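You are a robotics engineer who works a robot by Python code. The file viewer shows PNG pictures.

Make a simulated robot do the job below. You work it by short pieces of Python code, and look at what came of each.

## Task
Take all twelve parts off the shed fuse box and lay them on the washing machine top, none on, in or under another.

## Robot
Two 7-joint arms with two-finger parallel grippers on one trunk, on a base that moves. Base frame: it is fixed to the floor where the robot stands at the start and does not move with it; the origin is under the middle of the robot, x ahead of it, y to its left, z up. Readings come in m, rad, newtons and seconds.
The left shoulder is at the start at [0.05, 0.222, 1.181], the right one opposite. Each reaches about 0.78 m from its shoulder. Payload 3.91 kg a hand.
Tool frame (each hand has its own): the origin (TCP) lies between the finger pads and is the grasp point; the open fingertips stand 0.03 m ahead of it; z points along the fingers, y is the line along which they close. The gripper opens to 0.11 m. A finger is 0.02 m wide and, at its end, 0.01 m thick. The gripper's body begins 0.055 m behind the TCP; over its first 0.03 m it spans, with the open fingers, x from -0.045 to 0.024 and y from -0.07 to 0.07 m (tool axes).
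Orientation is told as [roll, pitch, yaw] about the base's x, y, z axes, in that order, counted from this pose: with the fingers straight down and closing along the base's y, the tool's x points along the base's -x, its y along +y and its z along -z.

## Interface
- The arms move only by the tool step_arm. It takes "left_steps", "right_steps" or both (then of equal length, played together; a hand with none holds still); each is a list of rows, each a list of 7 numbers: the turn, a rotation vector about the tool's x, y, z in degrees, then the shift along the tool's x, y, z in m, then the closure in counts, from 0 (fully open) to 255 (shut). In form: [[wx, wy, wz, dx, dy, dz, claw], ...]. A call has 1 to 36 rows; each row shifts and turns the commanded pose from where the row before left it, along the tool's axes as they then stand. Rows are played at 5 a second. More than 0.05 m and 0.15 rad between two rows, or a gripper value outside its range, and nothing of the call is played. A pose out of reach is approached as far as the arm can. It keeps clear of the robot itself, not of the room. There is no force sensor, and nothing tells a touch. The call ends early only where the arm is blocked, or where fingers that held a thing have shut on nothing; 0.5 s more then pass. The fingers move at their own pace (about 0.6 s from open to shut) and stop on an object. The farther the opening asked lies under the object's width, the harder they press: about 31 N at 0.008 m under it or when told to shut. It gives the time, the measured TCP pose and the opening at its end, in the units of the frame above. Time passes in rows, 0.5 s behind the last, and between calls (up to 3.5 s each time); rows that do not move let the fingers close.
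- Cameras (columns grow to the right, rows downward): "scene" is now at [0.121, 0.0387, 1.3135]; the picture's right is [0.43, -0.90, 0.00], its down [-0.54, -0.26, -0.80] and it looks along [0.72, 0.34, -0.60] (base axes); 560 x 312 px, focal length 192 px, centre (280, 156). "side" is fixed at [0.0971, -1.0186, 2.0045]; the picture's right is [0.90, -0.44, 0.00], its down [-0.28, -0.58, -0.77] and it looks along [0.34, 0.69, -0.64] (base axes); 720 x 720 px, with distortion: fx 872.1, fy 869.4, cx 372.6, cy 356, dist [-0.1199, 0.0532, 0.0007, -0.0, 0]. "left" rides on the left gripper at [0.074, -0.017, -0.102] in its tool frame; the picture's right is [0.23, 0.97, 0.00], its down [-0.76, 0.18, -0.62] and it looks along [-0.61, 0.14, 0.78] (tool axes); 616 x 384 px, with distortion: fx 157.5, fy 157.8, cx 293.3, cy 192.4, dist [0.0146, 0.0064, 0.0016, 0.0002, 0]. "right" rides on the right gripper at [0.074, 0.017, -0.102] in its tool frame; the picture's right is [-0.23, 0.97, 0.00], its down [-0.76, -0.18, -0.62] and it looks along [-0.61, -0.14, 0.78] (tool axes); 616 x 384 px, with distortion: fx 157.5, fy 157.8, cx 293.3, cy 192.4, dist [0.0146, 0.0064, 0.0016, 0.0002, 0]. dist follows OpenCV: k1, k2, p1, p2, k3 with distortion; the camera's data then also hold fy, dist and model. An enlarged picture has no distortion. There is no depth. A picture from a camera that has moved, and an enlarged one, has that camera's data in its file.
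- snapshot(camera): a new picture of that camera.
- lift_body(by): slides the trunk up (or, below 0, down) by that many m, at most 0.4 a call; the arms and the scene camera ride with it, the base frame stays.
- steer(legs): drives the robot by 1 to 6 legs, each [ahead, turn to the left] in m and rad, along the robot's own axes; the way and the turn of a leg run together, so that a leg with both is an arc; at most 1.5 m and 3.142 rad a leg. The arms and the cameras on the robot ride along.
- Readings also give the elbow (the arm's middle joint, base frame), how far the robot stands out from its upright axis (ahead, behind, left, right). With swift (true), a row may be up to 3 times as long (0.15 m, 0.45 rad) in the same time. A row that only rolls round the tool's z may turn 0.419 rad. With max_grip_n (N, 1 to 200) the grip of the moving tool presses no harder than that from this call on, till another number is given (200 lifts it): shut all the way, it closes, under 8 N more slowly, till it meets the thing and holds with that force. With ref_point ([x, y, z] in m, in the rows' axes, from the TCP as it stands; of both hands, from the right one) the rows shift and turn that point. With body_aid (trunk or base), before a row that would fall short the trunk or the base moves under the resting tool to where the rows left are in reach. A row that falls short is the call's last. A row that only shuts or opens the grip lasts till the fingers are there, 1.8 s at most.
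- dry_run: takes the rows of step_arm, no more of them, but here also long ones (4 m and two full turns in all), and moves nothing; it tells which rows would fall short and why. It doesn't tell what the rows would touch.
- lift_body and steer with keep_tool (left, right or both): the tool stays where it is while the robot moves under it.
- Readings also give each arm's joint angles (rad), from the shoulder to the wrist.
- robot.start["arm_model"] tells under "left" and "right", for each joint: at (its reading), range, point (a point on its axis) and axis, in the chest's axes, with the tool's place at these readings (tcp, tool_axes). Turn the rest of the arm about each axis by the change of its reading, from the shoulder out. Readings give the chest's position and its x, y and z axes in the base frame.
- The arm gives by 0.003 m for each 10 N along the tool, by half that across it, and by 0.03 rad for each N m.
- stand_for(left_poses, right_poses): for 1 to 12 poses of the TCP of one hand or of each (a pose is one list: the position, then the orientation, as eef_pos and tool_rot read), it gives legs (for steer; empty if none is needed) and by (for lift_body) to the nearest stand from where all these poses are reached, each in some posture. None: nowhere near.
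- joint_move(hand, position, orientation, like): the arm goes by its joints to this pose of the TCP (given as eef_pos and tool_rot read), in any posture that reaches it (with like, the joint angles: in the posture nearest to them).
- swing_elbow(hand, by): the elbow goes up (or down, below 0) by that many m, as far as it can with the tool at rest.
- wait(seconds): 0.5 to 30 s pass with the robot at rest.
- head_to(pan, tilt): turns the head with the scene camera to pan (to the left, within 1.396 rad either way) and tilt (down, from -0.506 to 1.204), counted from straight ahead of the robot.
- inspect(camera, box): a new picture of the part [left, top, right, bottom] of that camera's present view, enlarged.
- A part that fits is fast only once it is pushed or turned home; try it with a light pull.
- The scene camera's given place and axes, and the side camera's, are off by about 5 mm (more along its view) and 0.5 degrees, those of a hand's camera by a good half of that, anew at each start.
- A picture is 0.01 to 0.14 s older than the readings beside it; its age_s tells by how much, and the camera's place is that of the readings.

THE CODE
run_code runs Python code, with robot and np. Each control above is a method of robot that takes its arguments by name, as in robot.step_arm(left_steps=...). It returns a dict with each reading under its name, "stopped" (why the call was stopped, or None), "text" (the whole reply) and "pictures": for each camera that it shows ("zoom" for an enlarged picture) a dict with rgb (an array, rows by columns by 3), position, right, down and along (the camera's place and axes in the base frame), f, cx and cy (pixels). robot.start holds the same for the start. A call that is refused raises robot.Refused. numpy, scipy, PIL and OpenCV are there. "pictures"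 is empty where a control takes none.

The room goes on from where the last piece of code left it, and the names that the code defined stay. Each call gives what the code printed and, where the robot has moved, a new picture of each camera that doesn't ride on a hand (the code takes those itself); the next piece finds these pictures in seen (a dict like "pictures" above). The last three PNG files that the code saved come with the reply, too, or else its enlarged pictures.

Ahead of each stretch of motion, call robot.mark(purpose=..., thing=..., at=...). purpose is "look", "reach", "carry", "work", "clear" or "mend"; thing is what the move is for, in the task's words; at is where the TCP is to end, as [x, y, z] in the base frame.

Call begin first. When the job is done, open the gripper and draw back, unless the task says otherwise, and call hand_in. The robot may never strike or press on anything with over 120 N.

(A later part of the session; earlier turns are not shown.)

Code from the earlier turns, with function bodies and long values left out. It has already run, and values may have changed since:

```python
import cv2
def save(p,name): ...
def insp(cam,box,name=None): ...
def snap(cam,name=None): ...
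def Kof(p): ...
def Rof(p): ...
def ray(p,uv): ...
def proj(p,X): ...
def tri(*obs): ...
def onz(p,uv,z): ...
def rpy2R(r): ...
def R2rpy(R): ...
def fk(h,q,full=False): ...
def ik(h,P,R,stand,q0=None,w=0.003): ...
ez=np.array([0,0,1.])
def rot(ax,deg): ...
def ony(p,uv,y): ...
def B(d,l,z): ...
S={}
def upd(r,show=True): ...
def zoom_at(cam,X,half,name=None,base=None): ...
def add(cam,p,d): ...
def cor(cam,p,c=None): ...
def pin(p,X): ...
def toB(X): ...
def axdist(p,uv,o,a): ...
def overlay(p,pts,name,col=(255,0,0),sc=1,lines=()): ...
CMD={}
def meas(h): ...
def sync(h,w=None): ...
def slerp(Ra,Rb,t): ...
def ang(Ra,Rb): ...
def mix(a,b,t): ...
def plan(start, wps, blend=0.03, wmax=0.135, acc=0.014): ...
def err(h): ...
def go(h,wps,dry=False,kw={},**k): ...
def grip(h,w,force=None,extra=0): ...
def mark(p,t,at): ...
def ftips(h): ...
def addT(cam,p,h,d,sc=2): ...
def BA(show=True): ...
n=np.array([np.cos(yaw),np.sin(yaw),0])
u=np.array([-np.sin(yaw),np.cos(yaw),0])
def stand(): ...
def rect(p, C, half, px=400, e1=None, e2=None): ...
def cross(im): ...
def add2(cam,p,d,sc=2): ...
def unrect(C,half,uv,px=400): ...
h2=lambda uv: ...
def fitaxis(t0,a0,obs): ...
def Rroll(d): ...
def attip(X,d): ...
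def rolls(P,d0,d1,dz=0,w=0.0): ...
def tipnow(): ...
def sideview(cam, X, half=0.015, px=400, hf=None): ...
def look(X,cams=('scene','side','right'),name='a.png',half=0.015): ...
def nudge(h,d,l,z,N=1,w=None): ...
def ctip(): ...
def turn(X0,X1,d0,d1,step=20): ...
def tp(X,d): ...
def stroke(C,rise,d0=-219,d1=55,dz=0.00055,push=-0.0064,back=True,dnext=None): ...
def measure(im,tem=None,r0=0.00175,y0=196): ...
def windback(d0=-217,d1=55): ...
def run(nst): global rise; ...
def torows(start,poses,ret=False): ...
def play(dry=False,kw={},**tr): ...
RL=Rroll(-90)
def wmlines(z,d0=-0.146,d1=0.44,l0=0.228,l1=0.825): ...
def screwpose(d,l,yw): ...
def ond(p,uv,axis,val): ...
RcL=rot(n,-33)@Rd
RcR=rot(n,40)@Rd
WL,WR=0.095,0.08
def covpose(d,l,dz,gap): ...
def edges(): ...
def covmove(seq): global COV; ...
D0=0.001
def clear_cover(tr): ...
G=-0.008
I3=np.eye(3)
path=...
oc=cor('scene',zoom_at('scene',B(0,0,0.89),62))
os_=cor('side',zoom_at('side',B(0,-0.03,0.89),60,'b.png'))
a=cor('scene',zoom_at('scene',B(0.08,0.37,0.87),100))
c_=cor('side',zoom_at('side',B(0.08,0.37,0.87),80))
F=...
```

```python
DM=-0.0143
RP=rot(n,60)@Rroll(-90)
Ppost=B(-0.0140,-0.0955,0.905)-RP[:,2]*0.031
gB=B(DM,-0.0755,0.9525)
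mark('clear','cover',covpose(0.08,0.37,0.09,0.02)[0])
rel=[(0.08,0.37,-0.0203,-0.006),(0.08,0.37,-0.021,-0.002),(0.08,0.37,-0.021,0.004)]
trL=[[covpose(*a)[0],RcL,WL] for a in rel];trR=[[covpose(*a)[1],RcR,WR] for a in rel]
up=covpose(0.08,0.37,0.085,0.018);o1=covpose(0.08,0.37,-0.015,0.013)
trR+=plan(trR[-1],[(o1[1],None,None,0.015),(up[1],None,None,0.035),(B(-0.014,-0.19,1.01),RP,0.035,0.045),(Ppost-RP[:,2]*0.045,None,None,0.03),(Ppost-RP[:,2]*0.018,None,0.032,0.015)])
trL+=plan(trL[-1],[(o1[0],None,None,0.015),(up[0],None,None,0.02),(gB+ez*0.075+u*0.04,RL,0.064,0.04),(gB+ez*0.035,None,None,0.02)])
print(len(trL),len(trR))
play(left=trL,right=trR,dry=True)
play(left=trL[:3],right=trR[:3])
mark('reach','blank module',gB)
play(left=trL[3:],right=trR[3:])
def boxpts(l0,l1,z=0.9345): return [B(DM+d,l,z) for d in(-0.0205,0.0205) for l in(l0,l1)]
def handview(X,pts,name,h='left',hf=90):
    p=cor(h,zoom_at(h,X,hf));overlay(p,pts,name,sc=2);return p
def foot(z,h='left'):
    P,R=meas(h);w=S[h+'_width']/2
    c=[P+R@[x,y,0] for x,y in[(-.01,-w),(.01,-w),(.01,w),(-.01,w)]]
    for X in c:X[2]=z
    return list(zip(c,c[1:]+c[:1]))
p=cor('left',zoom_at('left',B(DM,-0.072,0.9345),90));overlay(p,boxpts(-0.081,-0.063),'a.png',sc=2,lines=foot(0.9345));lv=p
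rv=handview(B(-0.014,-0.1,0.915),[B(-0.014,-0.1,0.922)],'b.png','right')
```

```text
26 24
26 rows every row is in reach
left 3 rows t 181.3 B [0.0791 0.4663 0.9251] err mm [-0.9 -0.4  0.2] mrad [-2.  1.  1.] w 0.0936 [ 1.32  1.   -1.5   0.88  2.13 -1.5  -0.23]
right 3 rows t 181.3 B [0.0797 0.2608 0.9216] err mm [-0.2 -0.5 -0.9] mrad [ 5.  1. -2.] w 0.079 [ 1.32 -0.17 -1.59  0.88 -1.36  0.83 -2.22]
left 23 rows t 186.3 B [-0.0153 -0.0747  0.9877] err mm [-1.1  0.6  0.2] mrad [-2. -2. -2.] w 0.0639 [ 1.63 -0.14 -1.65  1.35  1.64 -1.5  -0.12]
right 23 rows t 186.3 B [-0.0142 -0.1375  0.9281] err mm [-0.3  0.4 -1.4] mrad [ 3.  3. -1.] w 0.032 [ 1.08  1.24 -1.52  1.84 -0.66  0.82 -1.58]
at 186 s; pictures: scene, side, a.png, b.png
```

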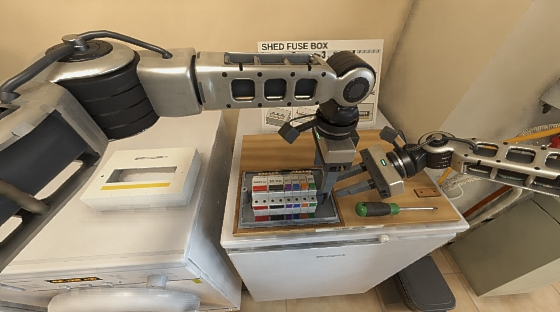

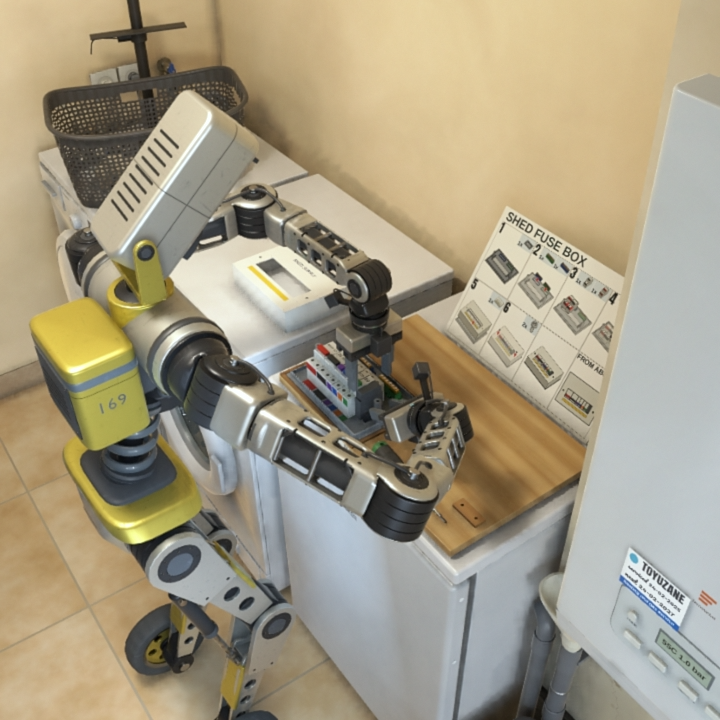

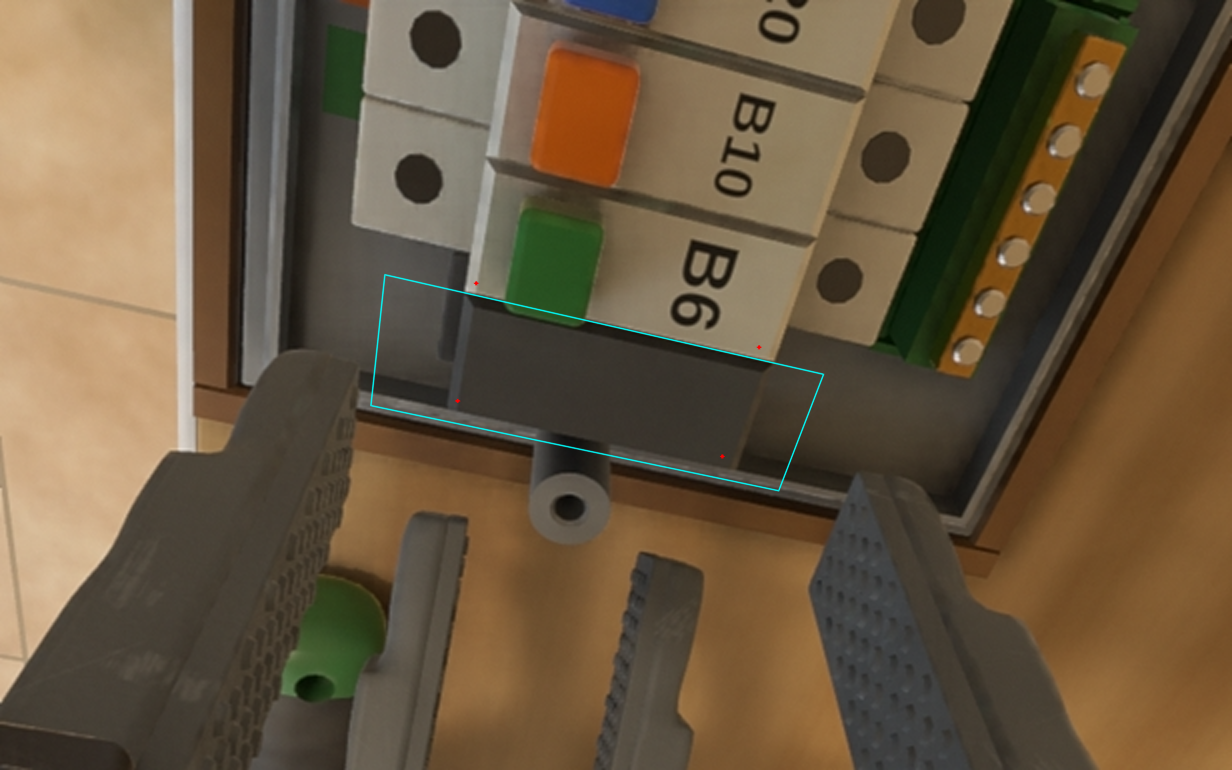

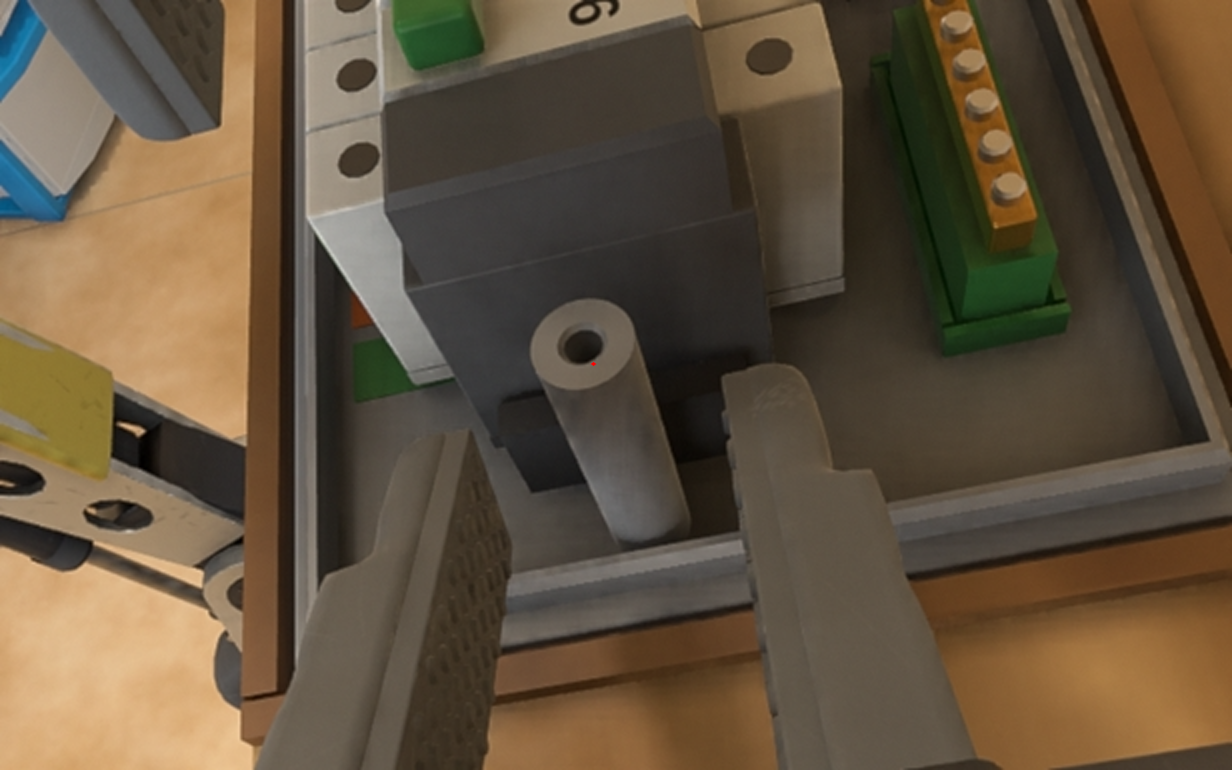

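```python
gB=B(DM,-0.0772,0.9525);Ppost=B(-0.0145,-0.0945,0.905)-RP[:,2]*0.031
trL=plan(CMD['left'],[(gB+ez*0.018,RL,0.062,0.015),(gB,None,None,0.01)]);trR=plan(CMD['right'],[(Ppost,RP,0.028,0.008)])
play(left=trL,right=trR)
play(left=[[gB,RL,0.0]],right=[[Ppost,RP,0.0]])
assert 0.041<S['left_width']<0.047
def boxview(nm=None): return zoom_at('scene',B(0,-0.01,0.89),66,nm)
v0=boxview()
mark('work','blank module',gB+ez*0.006)
play(left=[[gB+ez*z,RL,0.0] for z in(0.0015,0.003,0.0045,0.006)],right=[[Ppost-ez*z,RP,0.0] for z in(0.001,0.002)])
v1=boxview();save(np.vstack([v0['rgb'],v1['rgb']]),'a.png')
rv=handview(B(-0.014,-0.1,0.905),[],'b.png','right')
```

```text
left 4 rows t 187.6 B [-0.0148 -0.0768  0.9529] err mm [-0.6  0.2  0.4] mrad [-2. -2. -0.] w 0.0639 [ 1.56 -0.15 -1.7   1.33  1.59 -1.45 -0.12]
right 4 rows t 187.6 B [-0.0148 -0.1207  0.9195] err mm [-0.4  0.6 -1. ] mrad [ 3.  3. -1.] w 0.0291 [ 1.07  1.2  -1.53  1.84 -0.69  0.78 -1.56]
left 1 rows t 188.5 B [-0.015  -0.0768  0.9517] err mm [-0.8  0.2 -0.8] mrad [-2. -2. -2.] w 0.0439 [ 1.56 -0.15 -1.7   1.34  1.59 -1.45 -0.12]
right 1 rows t 188.5 B [-0.0148 -0.1208  0.9196] err mm [-0.4  0.5 -0.9] mrad [ 3.  3. -1.] w 0.0136 [ 1.07  1.2  -1.53  1.84 -0.69  0.78 -1.56]
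left 4 rows t 190.2 B [-0.0134 -0.0765  0.9587] err mm [0.8 0.8 0.2] mrad [-2. -2. -0.] w 0.0439 [ 1.57 -0.15 -1.68  1.34  1.6  -1.46 -0.12]
right 4 rows t 190.2 B [-0.0148 -0.1208  0.9196] err mm [-0.4  0.4  1.1] mrad [ 6.  2. -1.] w 0.0138 [ 1.07  1.19 -1.53  1.84 -0.69  0.78 -1.57]
at 190 s; pictures: scene, side, a.png, b.png
```

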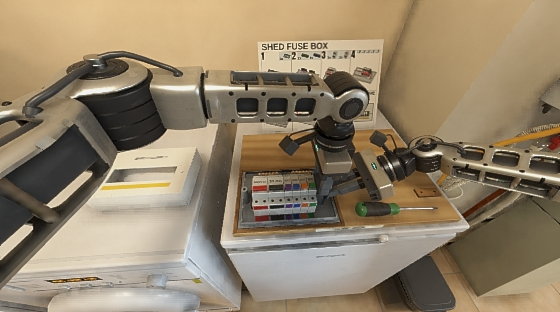

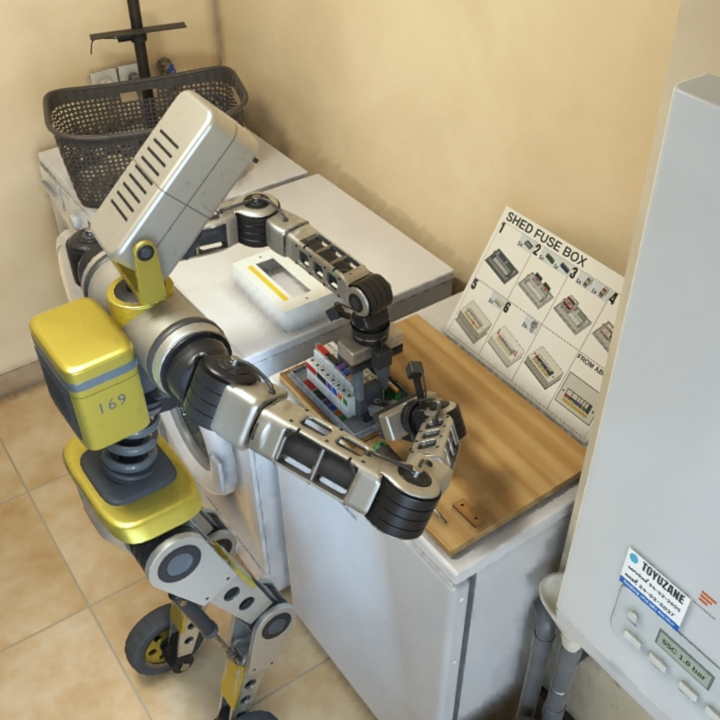

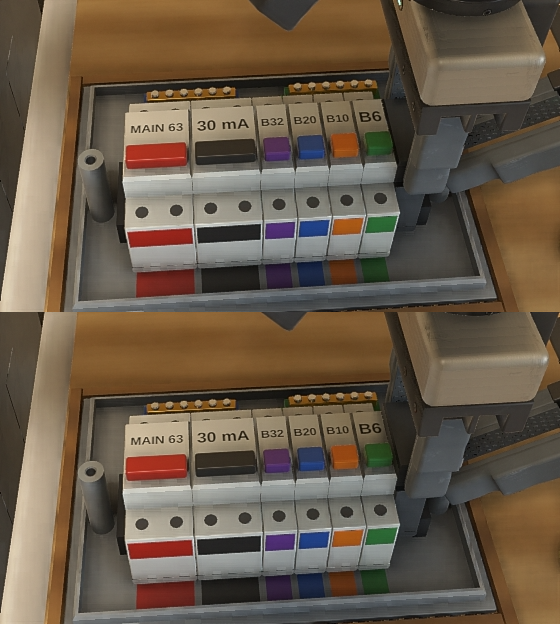

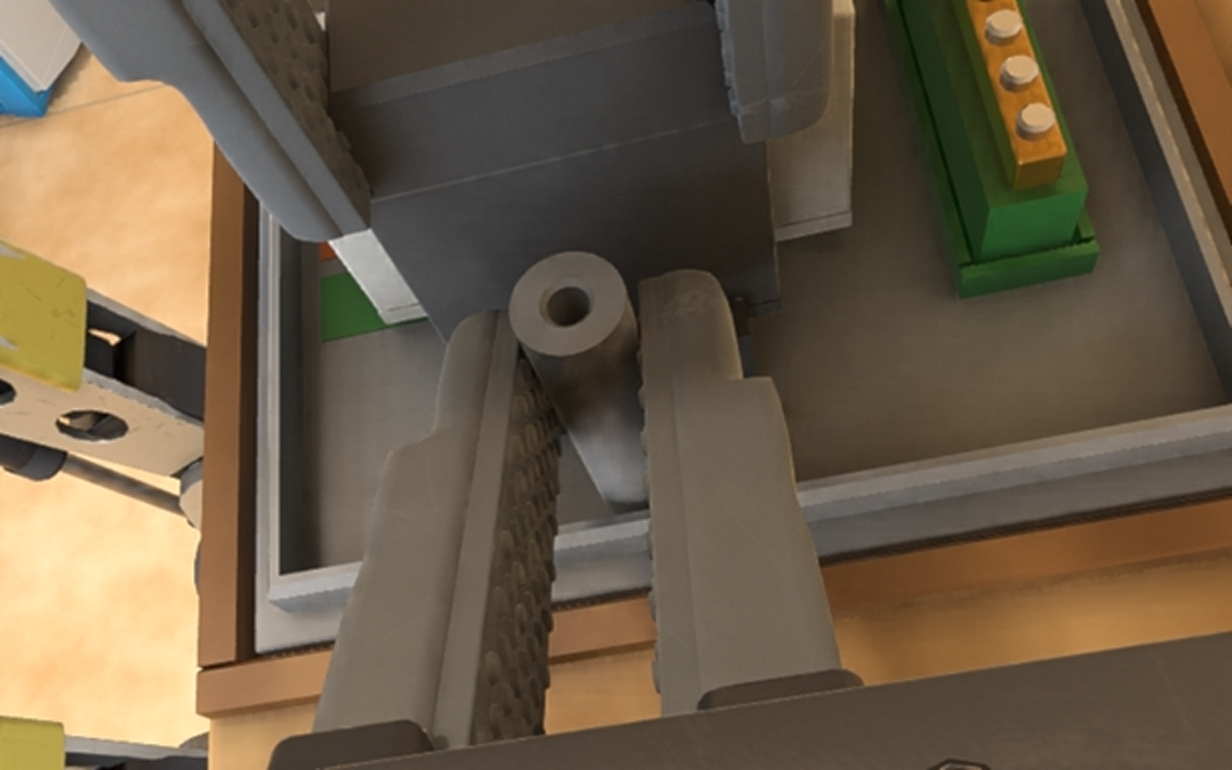

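```python
print('blank bottom',toB(ond(rv,h2((779,309)),u,-0.081)),'B6 bottom',toB(ond(rv,h2((851,224)),u,-0.063)),toB(ond(rv,h2((390,325)),u,-0.063)),'shoulder',toB(ond(rv,h2((375,200)),u,-0.081)))
DP=-0.066
def carry(name,g,l,zlift,lclear=0.135,zpl=0.9272,d=DP):
    Pp=B(d,l,zpl);mark('carry',name,Pp)
    up=g.copy();up[2]=zlift
    gd,gl,_=toB(g)
    go('left',[(g+ez*0.018,None,None,0.008),(up,None,None,0.03),(B((gd+d)/2,max(lclear,gl+0.05),zlift),None,None,0.045),(B(d,l,zpl+0.075),None,None,0.045),(Pp+ez*0.008,None,None,0.025),(Pp,None,None,0.004)],blend=0.025)
    return Pp
Pp=carry('blank module',gB,0.595,1.045)
def placeview(Pp,nm):
    X=Pp.copy();X[2]=0.88
    a=zoom_at('scene',X,50)['rgb'];b=cv2.resize(zoom_at('side',X,45)['rgb'],(312,312));c=cv2.resize(zoom_at('left',X,110)['rgb'],(500,312))
    im=np.hstack([a,b,c])
    if nm: save(im,nm)
    return im
placeview(Pp,'a.png')
```

```text
blank bottom [ 0.0111 -0.081   0.8875] B6 bottom [ 0.0254 -0.063   0.8792] [-0.0539 -0.063   0.8782] shoulder [-0.0356 -0.081   0.9302]
left 26 rows t 195.6 B [-0.0667  0.5947  0.9294] err mm [-0.6 -0.4  2.2] mrad [ 0. -2. -2.] w 0.0439 [ 1.4   1.56 -1.61  1.53  1.58 -1.36 -1.63]
at 196 s; pictures: scene, side, a.png
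```

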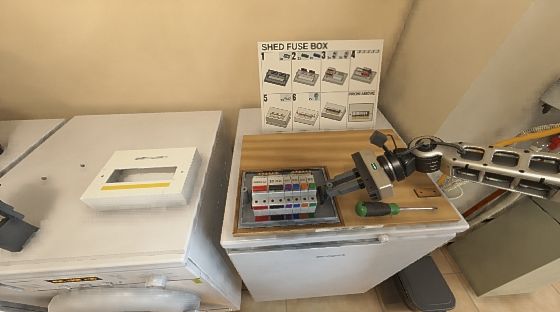

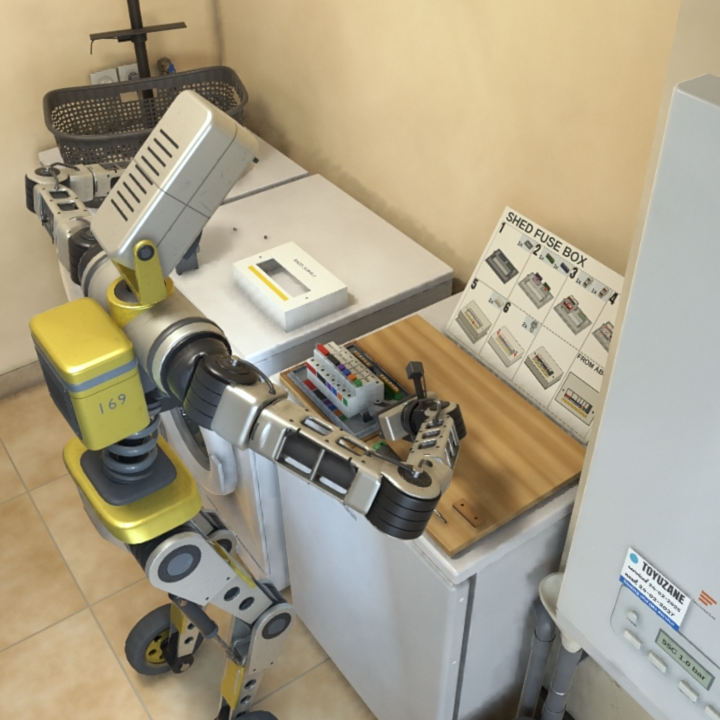

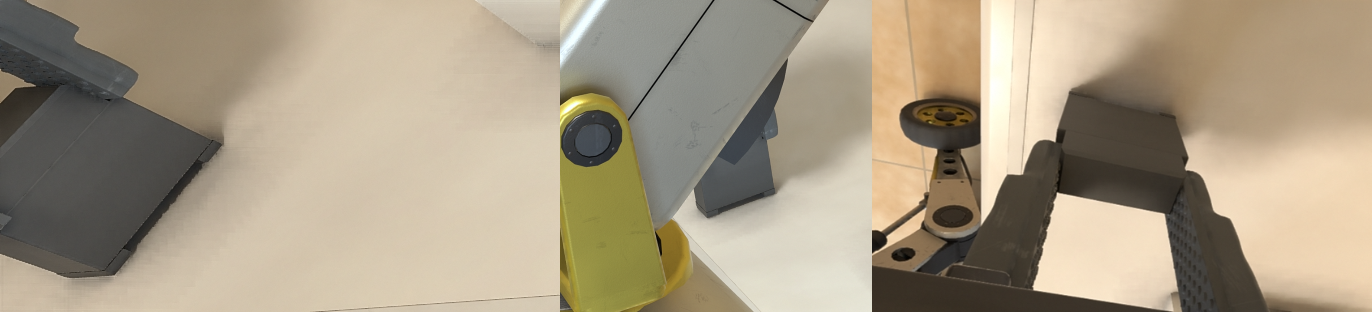

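```python
def release_and_reach(prev,name,g,w=0.062,wrel=0.062,ztr=1.0,hover=None):
    P=CMD['left'][0].copy();mark('clear',prev,P+ez*0.06)
    grip('left',wrel)
    mark('reach',name,g)
    a=P.copy();a[2]=ztr;b=g.copy();b[2]=ztr+0.005
    wp=[(a,None,None,0.03),(b,None,w,0.045)]
    wp+=[(g+ez*0.015,None,None,0.02),(g,None,None,0.009)] if hover is None else [(g+ez*hover,None,None,0.02)]
    go('left',wp,blend=0.018)
def modgrip(l,single=True): return B(DM,l-(0.005 if single else 0.002),0.9527)
g=modgrip(-0.054)
release_and_reach('blank module','breaker B6',g)
grip('left',0.0);assert 0.041<S['left_width']<0.047
def rview(): return zoom_at('right',B(DM,-0.04,0.89),90)['rgb']
v0=boxview();r0=rview()
mark('work','breaker B6',g+ez*0.006)
play(left=[[g+ez*z,RL,0.0] for z in(0.0013,0.0026)])
v1=boxview();save(np.vstack([v0['rgb'],v1['rgb']]),'a.png');save(np.vstack([r0,rview()]),'b.png')
```

```text
left 1 rows t 196.2 B [-0.0673  0.5936  0.9256] err mm [-1.  -1.6 -1.6] mrad [ 0. -2. -2.] w 0.0622 [ 1.4   1.56 -1.61  1.53  1.58 -1.36 -1.63]
left 23 rows t 201.1 B [-0.0135 -0.0602  0.9528] err mm [ 0.9 -1.1  0.1] mrad [ 0. -2. -2.] w 0.0622 [ 1.49 -0.09 -1.6   1.4   1.49 -1.53 -0.11]
left 1 rows t 202.1 B [-0.0139 -0.0601  0.9529] err mm [ 0.5 -1.1  0.2] mrad [ 0. -2. -2.] w 0.0441 [ 1.49 -0.09 -1.6   1.4   1.49 -1.53 -0.11]
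left 2 rows t 202.7 B [-0.0123 -0.0603  0.9546] err mm [ 2.1 -1.  -0.7] mrad [-2. -1. -2.] w 0.0441 [ 1.49 -0.09 -1.6   1.4   1.5  -1.53 -0.11]
at 203 s; pictures: scene, side, a.png, b.png
```

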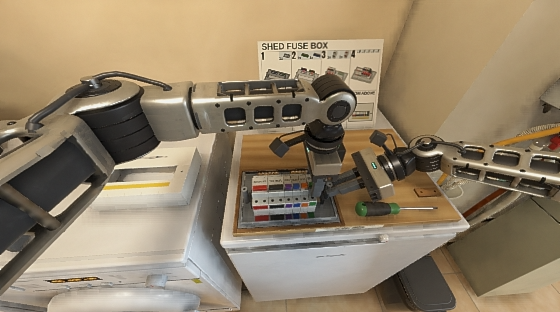

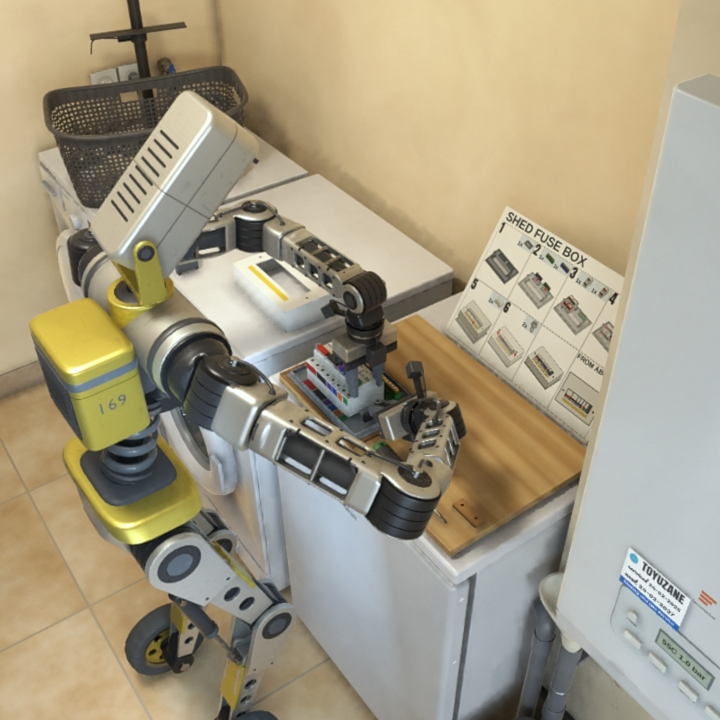

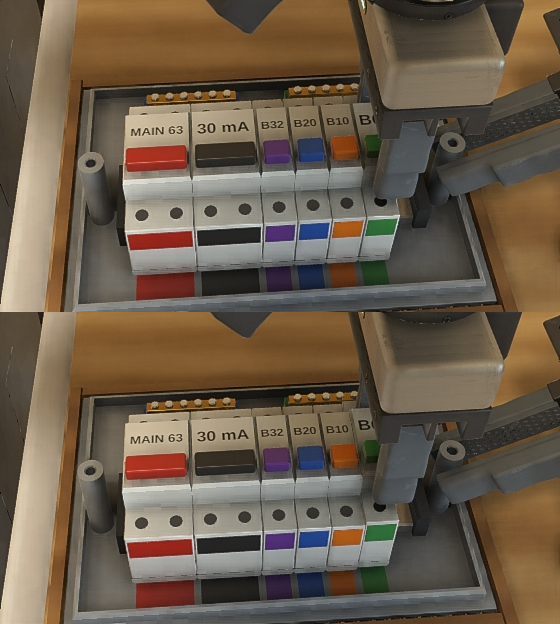

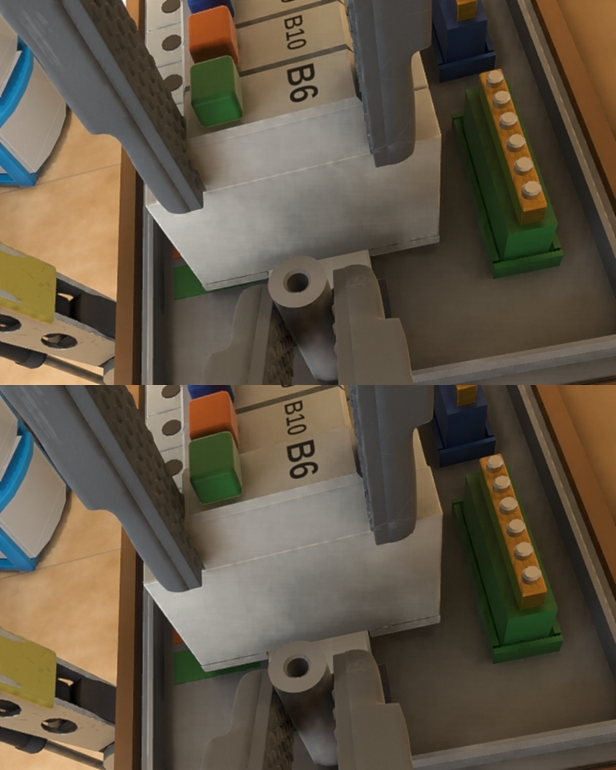

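```python
Pp=carry('breaker B6',g,0.548,1.045,zpl=0.9292)
pv=placeview(Pp,None)
g=modgrip(-0.036)
release_and_reach('breaker B6','breaker B10',g)
grip('left',0.0);assert 0.041<S['left_width']<0.047
save(pv,'a.png');boxview('b.png');save(rview(),'c.png')
```

```text
left 25 rows t 208.0 B [-0.0665  0.548   0.9296] err mm [-0.5 -0.1  0.4] mrad [ 1. -4. -2.] w 0.0441 [ 1.24  1.57 -1.44  1.7   1.54 -1.37 -1.46]
left 1 rows t 208.5 B [-0.0675  0.5478  0.9287] err mm [-1.4 -0.5 -0.5] mrad [ 1. -4. -2.] w 0.0621 [ 1.24  1.57 -1.44  1.7   1.54 -1.36 -1.46]
left 21 rows t 213.1 B [-0.0143 -0.041   0.9507] err mm [-0. -0. -2.] mrad [ 0. -2. -2.] w 0.0621 [ 1.44 -0.02 -1.56  1.47  1.44 -1.57 -0.11]
left 1 rows t 214.0 B [-0.0144 -0.0409  0.9507] err mm [-0.1  0.1 -2. ] mrad [ 0. -2. -2.] w 0.0443 [ 1.44 -0.02 -1.56  1.47  1.44 -1.57 -0.11]
at 214 s; pictures: scene, side, a.png, b.png, c.png
```

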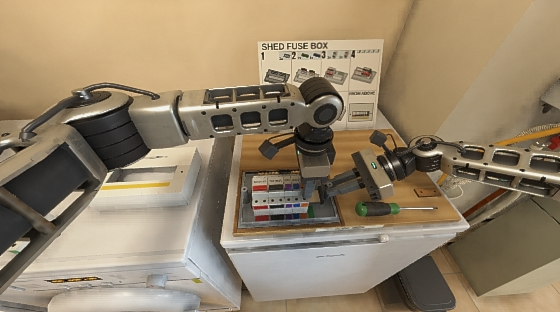

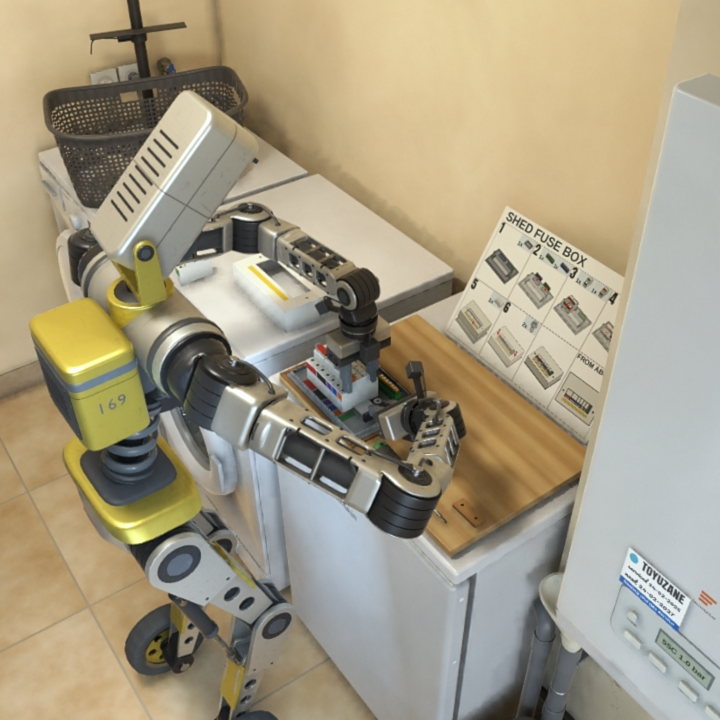

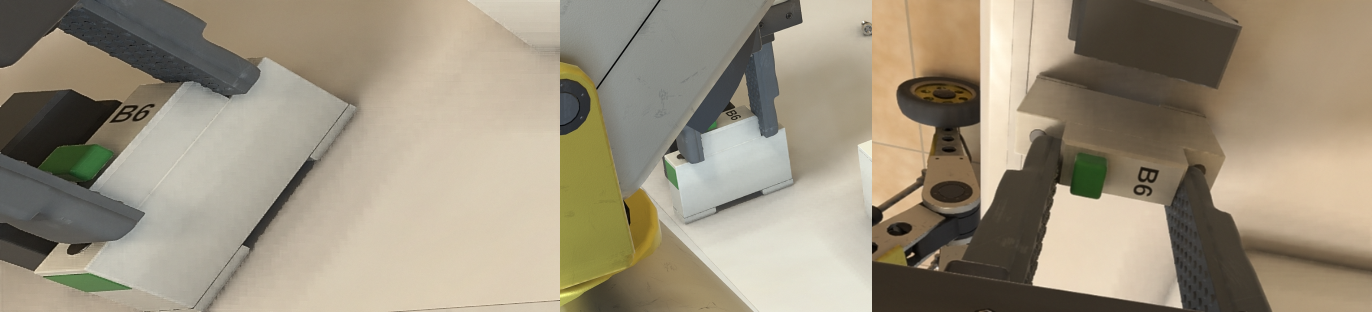

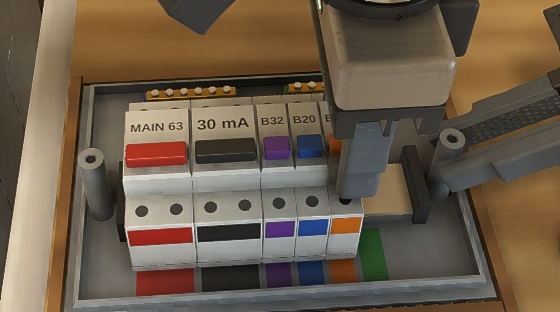

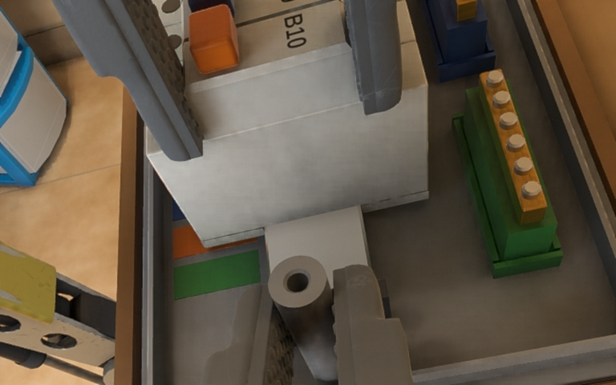

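```python
def shift(a,b,box):
    x0,y0,x1,y1=box;m=cv2.matchTemplate(b,a[y0:y1,x0:x1],cv2.TM_CCOEFF_NORMED);_,sc,_,(x,y)=cv2.minMaxLoc(m);return x-x0,y-y0,round(sc,2)
def sview(): return insp('side',[270,345,330,405])['rgb']
def pull(name,g):
    r0=rview();s0=sview();mark('work',name,g+ez*0.005)
    play(left=[[g+ez*z,RL,0.0] for z in(0.002,0.005)])
    r1=rview();s1=sview();s=shift(r0,r1,(460,70,565,280));s2=shift(s0,s1,(170,270,330,420));print('base shift',s,s2)
    save(np.hstack([s0,s1]),'c.png')
    assert max(abs(s[0]),abs(s[1]))<=2 and max(abs(s2[0]),abs(s2[1]))<=2
pvs=[]
pull('breaker B10',g)
Pp=carry('breaker B10',g,0.501,1.045,zpl=0.929);pvs.append(placeview(Pp,None))
g=modgrip(-0.018)
release_and_reach('breaker B10','breaker B20',g)
grip('left',0.0);assert 0.041<S['left_width']<0.047
pull('breaker B20',g)
Pp=carry('breaker B20',g,0.454,1.045,zpl=0.929);pvs.append(placeview(Pp,None))
save(np.vstack(pvs),'a.png');boxview('b.png')
```

```text
left 2 rows t 214.7 B [-0.0131 -0.0404  0.9582] err mm [1.1 0.8 0.5] mrad [-1. -4. -2.] w 0.0443 [ 1.45 -0.02 -1.55  1.47  1.44 -1.58 -0.11]
base shift (0, 0, 1.0) (0, 0, 1.0)
left 23 rows t 219.8 B [-0.0665  0.5003  0.9297] err mm [-0.3 -0.8  0.7] mrad [ 0. -2. -2.] w 0.0443 [ 1.19  1.54 -1.4   1.84  1.5  -1.37 -1.3 ]
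left 1 rows t 220.3 B [-0.0662  0.4997  0.93  ] err mm [ 0.1 -1.3  1. ] mrad [ 1. -4. -2.] w 0.0623 [ 1.19  1.54 -1.4   1.84  1.5  -1.37 -1.3 ]
left 20 rows t 224.8 B [-0.0134 -0.0248  0.9536] err mm [ 1.2 -1.6  0.9] mrad [ 0. -2. -2.] w 0.0623 [ 1.42  0.04 -1.52  1.53  1.41 -1.61 -0.12]
left 1 rows t 225.7 B [-0.0136 -0.0239  0.9549] err mm [ 0.8 -0.8  2.2] mrad [ 0. -1. -3.] w 0.0443 [ 1.41  0.04 -1.52  1.53  1.41 -1.61 -0.12]
left 2 rows t 226.5 B [-0.0128 -0.0223  0.9585] err mm [1.3 1.  0.8] mrad [-2. -2. -2.] w 0.0443 [ 1.42  0.04 -1.52  1.53  1.42 -1.61 -0.12]
base shift (0, 0, 1.0) (0, 0, 1.0)
left 22 rows t 231.1 B [-0.0658  0.4544  0.9305] err mm [0.1 0.5 1.5] mrad [ 0. -1. -3.] w 0.0443 [ 1.28  1.5  -1.47  1.96  1.48 -1.4  -1.13]
at 231 s; pictures: scene, side, c.png, a.png, b.png
```

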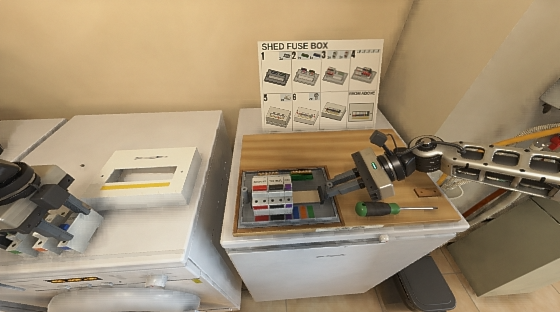

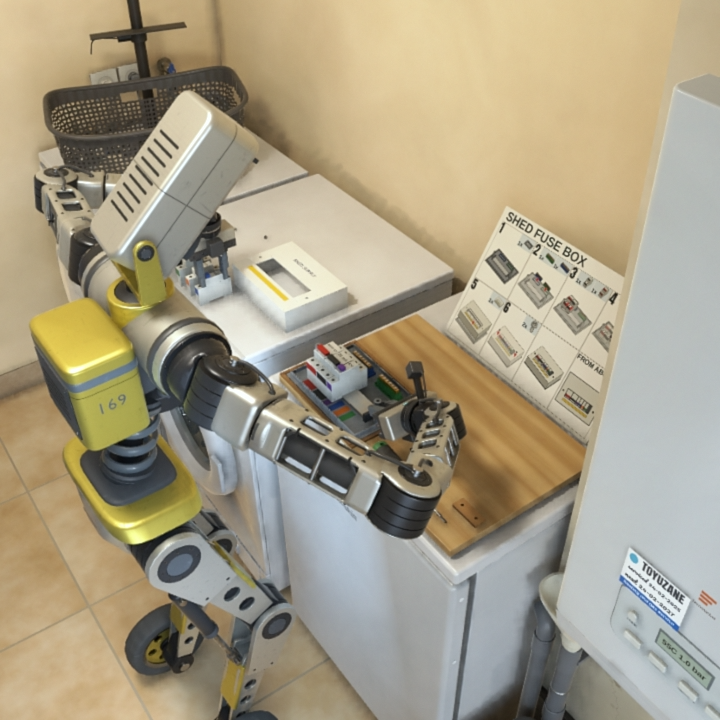

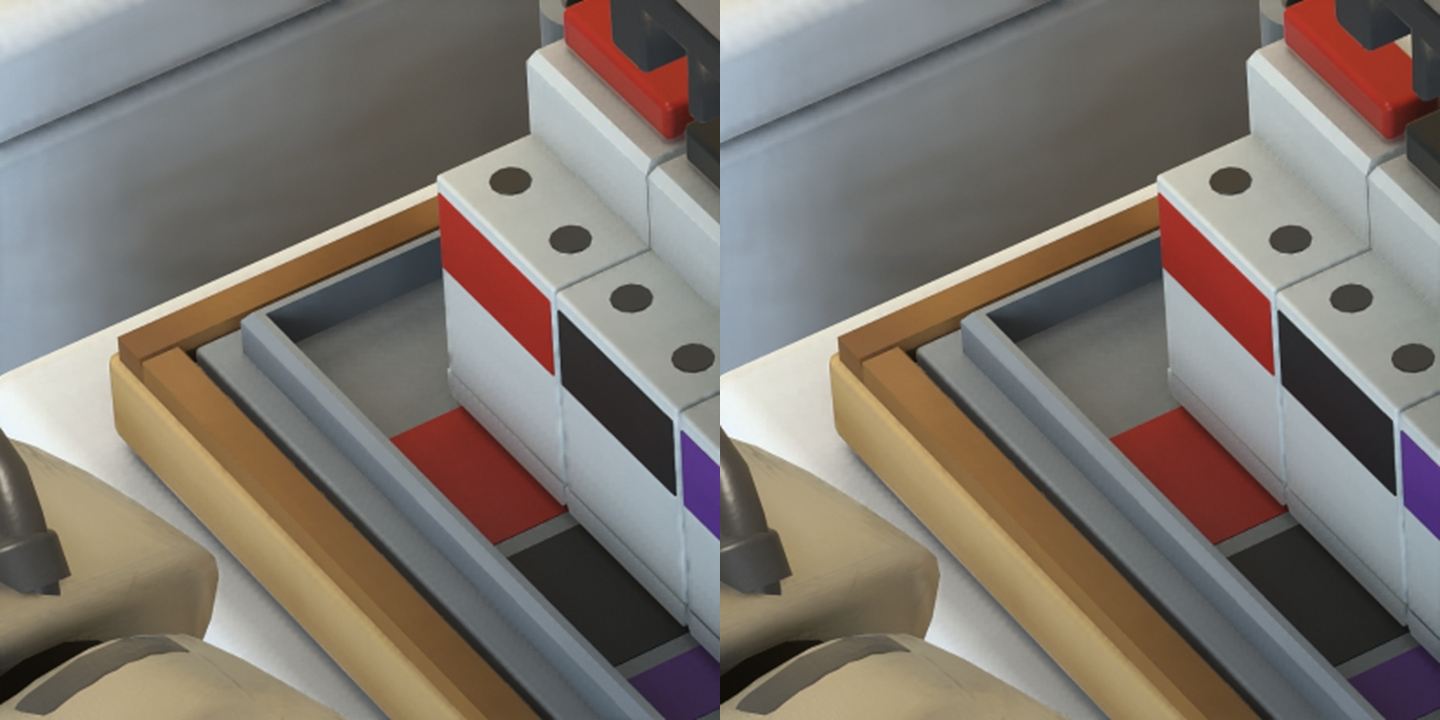

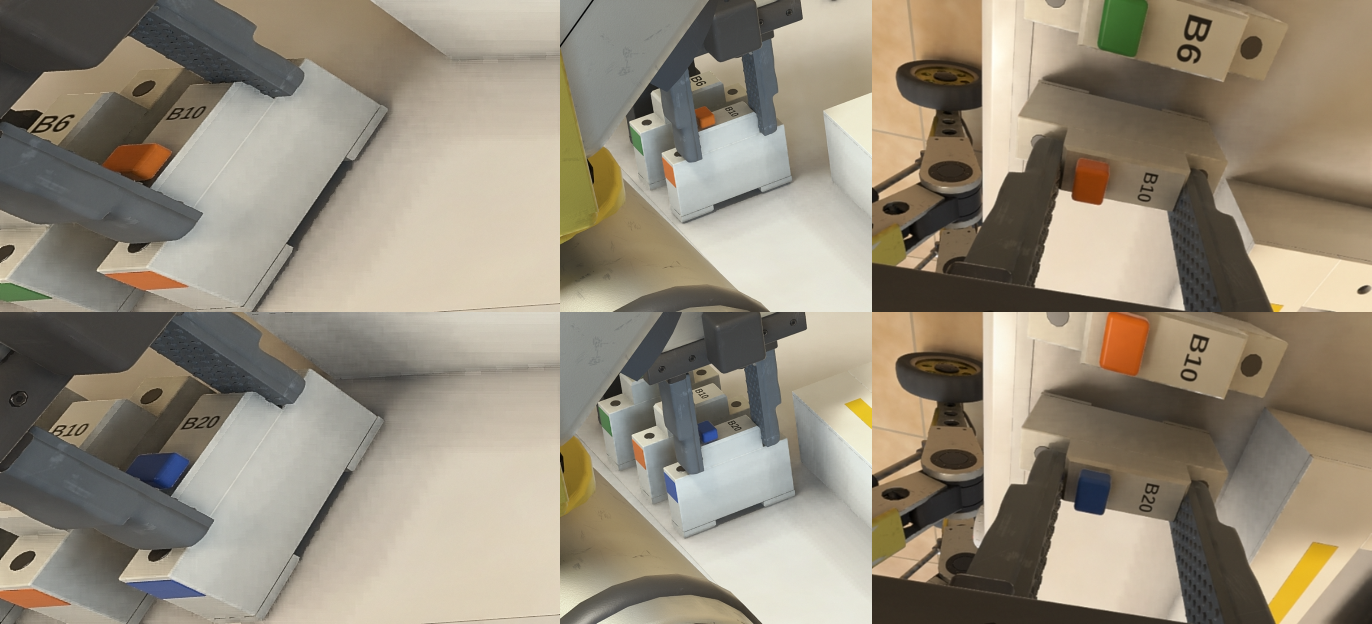

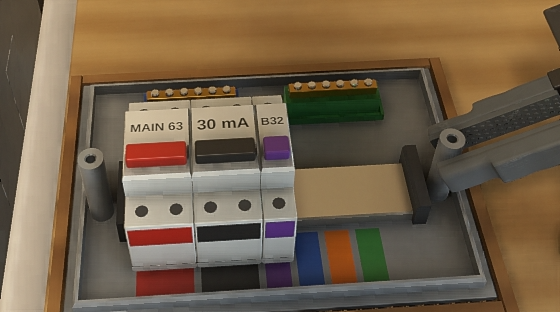

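```python
pvs=[]
g=modgrip(0.0)
release_and_reach('breaker B20','breaker B32',g)
grip('left',0.0);assert 0.041<S['left_width']<0.047
pull('breaker B32',g)
Pp=carry('breaker B32',g,0.407,1.045,zpl=0.9292);pvs.append(placeview(Pp,None))
g=B(DM,0.027,0.9527)
release_and_reach('breaker B32','30 mA module',g)
grip('left',0.0);assert 0.041<S['left_width']<0.047
pull('30 mA module',g)
Pp=carry('30 mA module',g,0.355,1.045,zpl=0.9295);pvs.append(placeview(Pp,None))
save(np.vstack(pvs),'a.png');bv=cor('scene',boxview());overlay(bv,[],'b.png',sc=2)
```

```text
left 1 rows t 231.7 B [-0.0652  0.4535  0.9287] err mm [ 0.9 -0.3 -0.3] mrad [ 0. -2. -3.] w 0.0623 [ 1.28  1.5  -1.47  1.96  1.48 -1.4  -1.13]
left 18 rows t 235.7 B [-0.0135 -0.0064  0.953 ] err mm [ 1.  -1.3  0.3] mrad [ 0. -2. -3.] w 0.0623 [ 1.42  0.09 -1.53  1.58  1.42 -1.6  -0.12]
left 1 rows t 236.7 B [-0.0144 -0.0053  0.9531] err mm [-0.1 -0.4  0.4] mrad [ 1.  3. -1.] w 0.0443 [ 1.42  0.09 -1.53  1.58  1.42 -1.6  -0.12]
left 2 rows t 237.6 B [-0.0133 -0.0064  0.9589] err mm [ 1.2 -1.3  1.2] mrad [ 0.  3. -1.] w 0.0443 [ 1.43  0.1  -1.52  1.59  1.43 -1.61 -0.12]
base shift (0, 0, 1.0) (0, 0, 1.0)
left 20 rows t 241.8 B [-0.0662  0.4072  0.9295] err mm [-0.2  0.1  0.3] mrad [ 1.  3. -1.] w 0.0443 [ 1.29  1.43 -1.49  2.06  1.44 -1.42 -0.96]
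left 1 rows t 242.4 B [-0.0663  0.4071  0.9296] err mm [-0.3  0.   0.4] mrad [ 2.  1. -1.] w 0.062 [ 1.29  1.43 -1.49  2.06  1.44 -1.42 -0.96]
left 16 rows t 246.0 B [-0.0143  0.0267  0.9521] err mm [ 0.  -0.3 -0.6] mrad [ 4.  2. -1.] w 0.062 [ 1.41  0.2  -1.52  1.68  1.42 -1.6  -0.13]
left 1 rows t 246.9 B [-0.0142  0.0268  0.9522] err mm [ 0.1 -0.2 -0.5] mrad [-0.  0. -2.] w 0.0445 [ 1.41  0.2  -1.52  1.68  1.42 -1.6  -0.13]
left 2 rows t 247.7 B [-0.0151  0.0268  0.9576] err mm [-0.8 -0.4 -0.1] mrad [-0.  0. -2.] w 0.0445 [ 1.42  0.2  -1.52  1.69  1.43 -1.61 -0.13]
base shift (0, 0, 1.0) (0, 0, 1.0)
left 18 rows t 251.6 B [-0.0668  0.3533  0.9288] err mm [-0.5 -1.9 -0.7] mrad [-0.  0. -2.] w 0.0445 [ 1.26  1.31 -1.45  2.14  1.4  -1.46 -0.77]
at 252 s; pictures: scene, side, c.png, a.png, b.png
```

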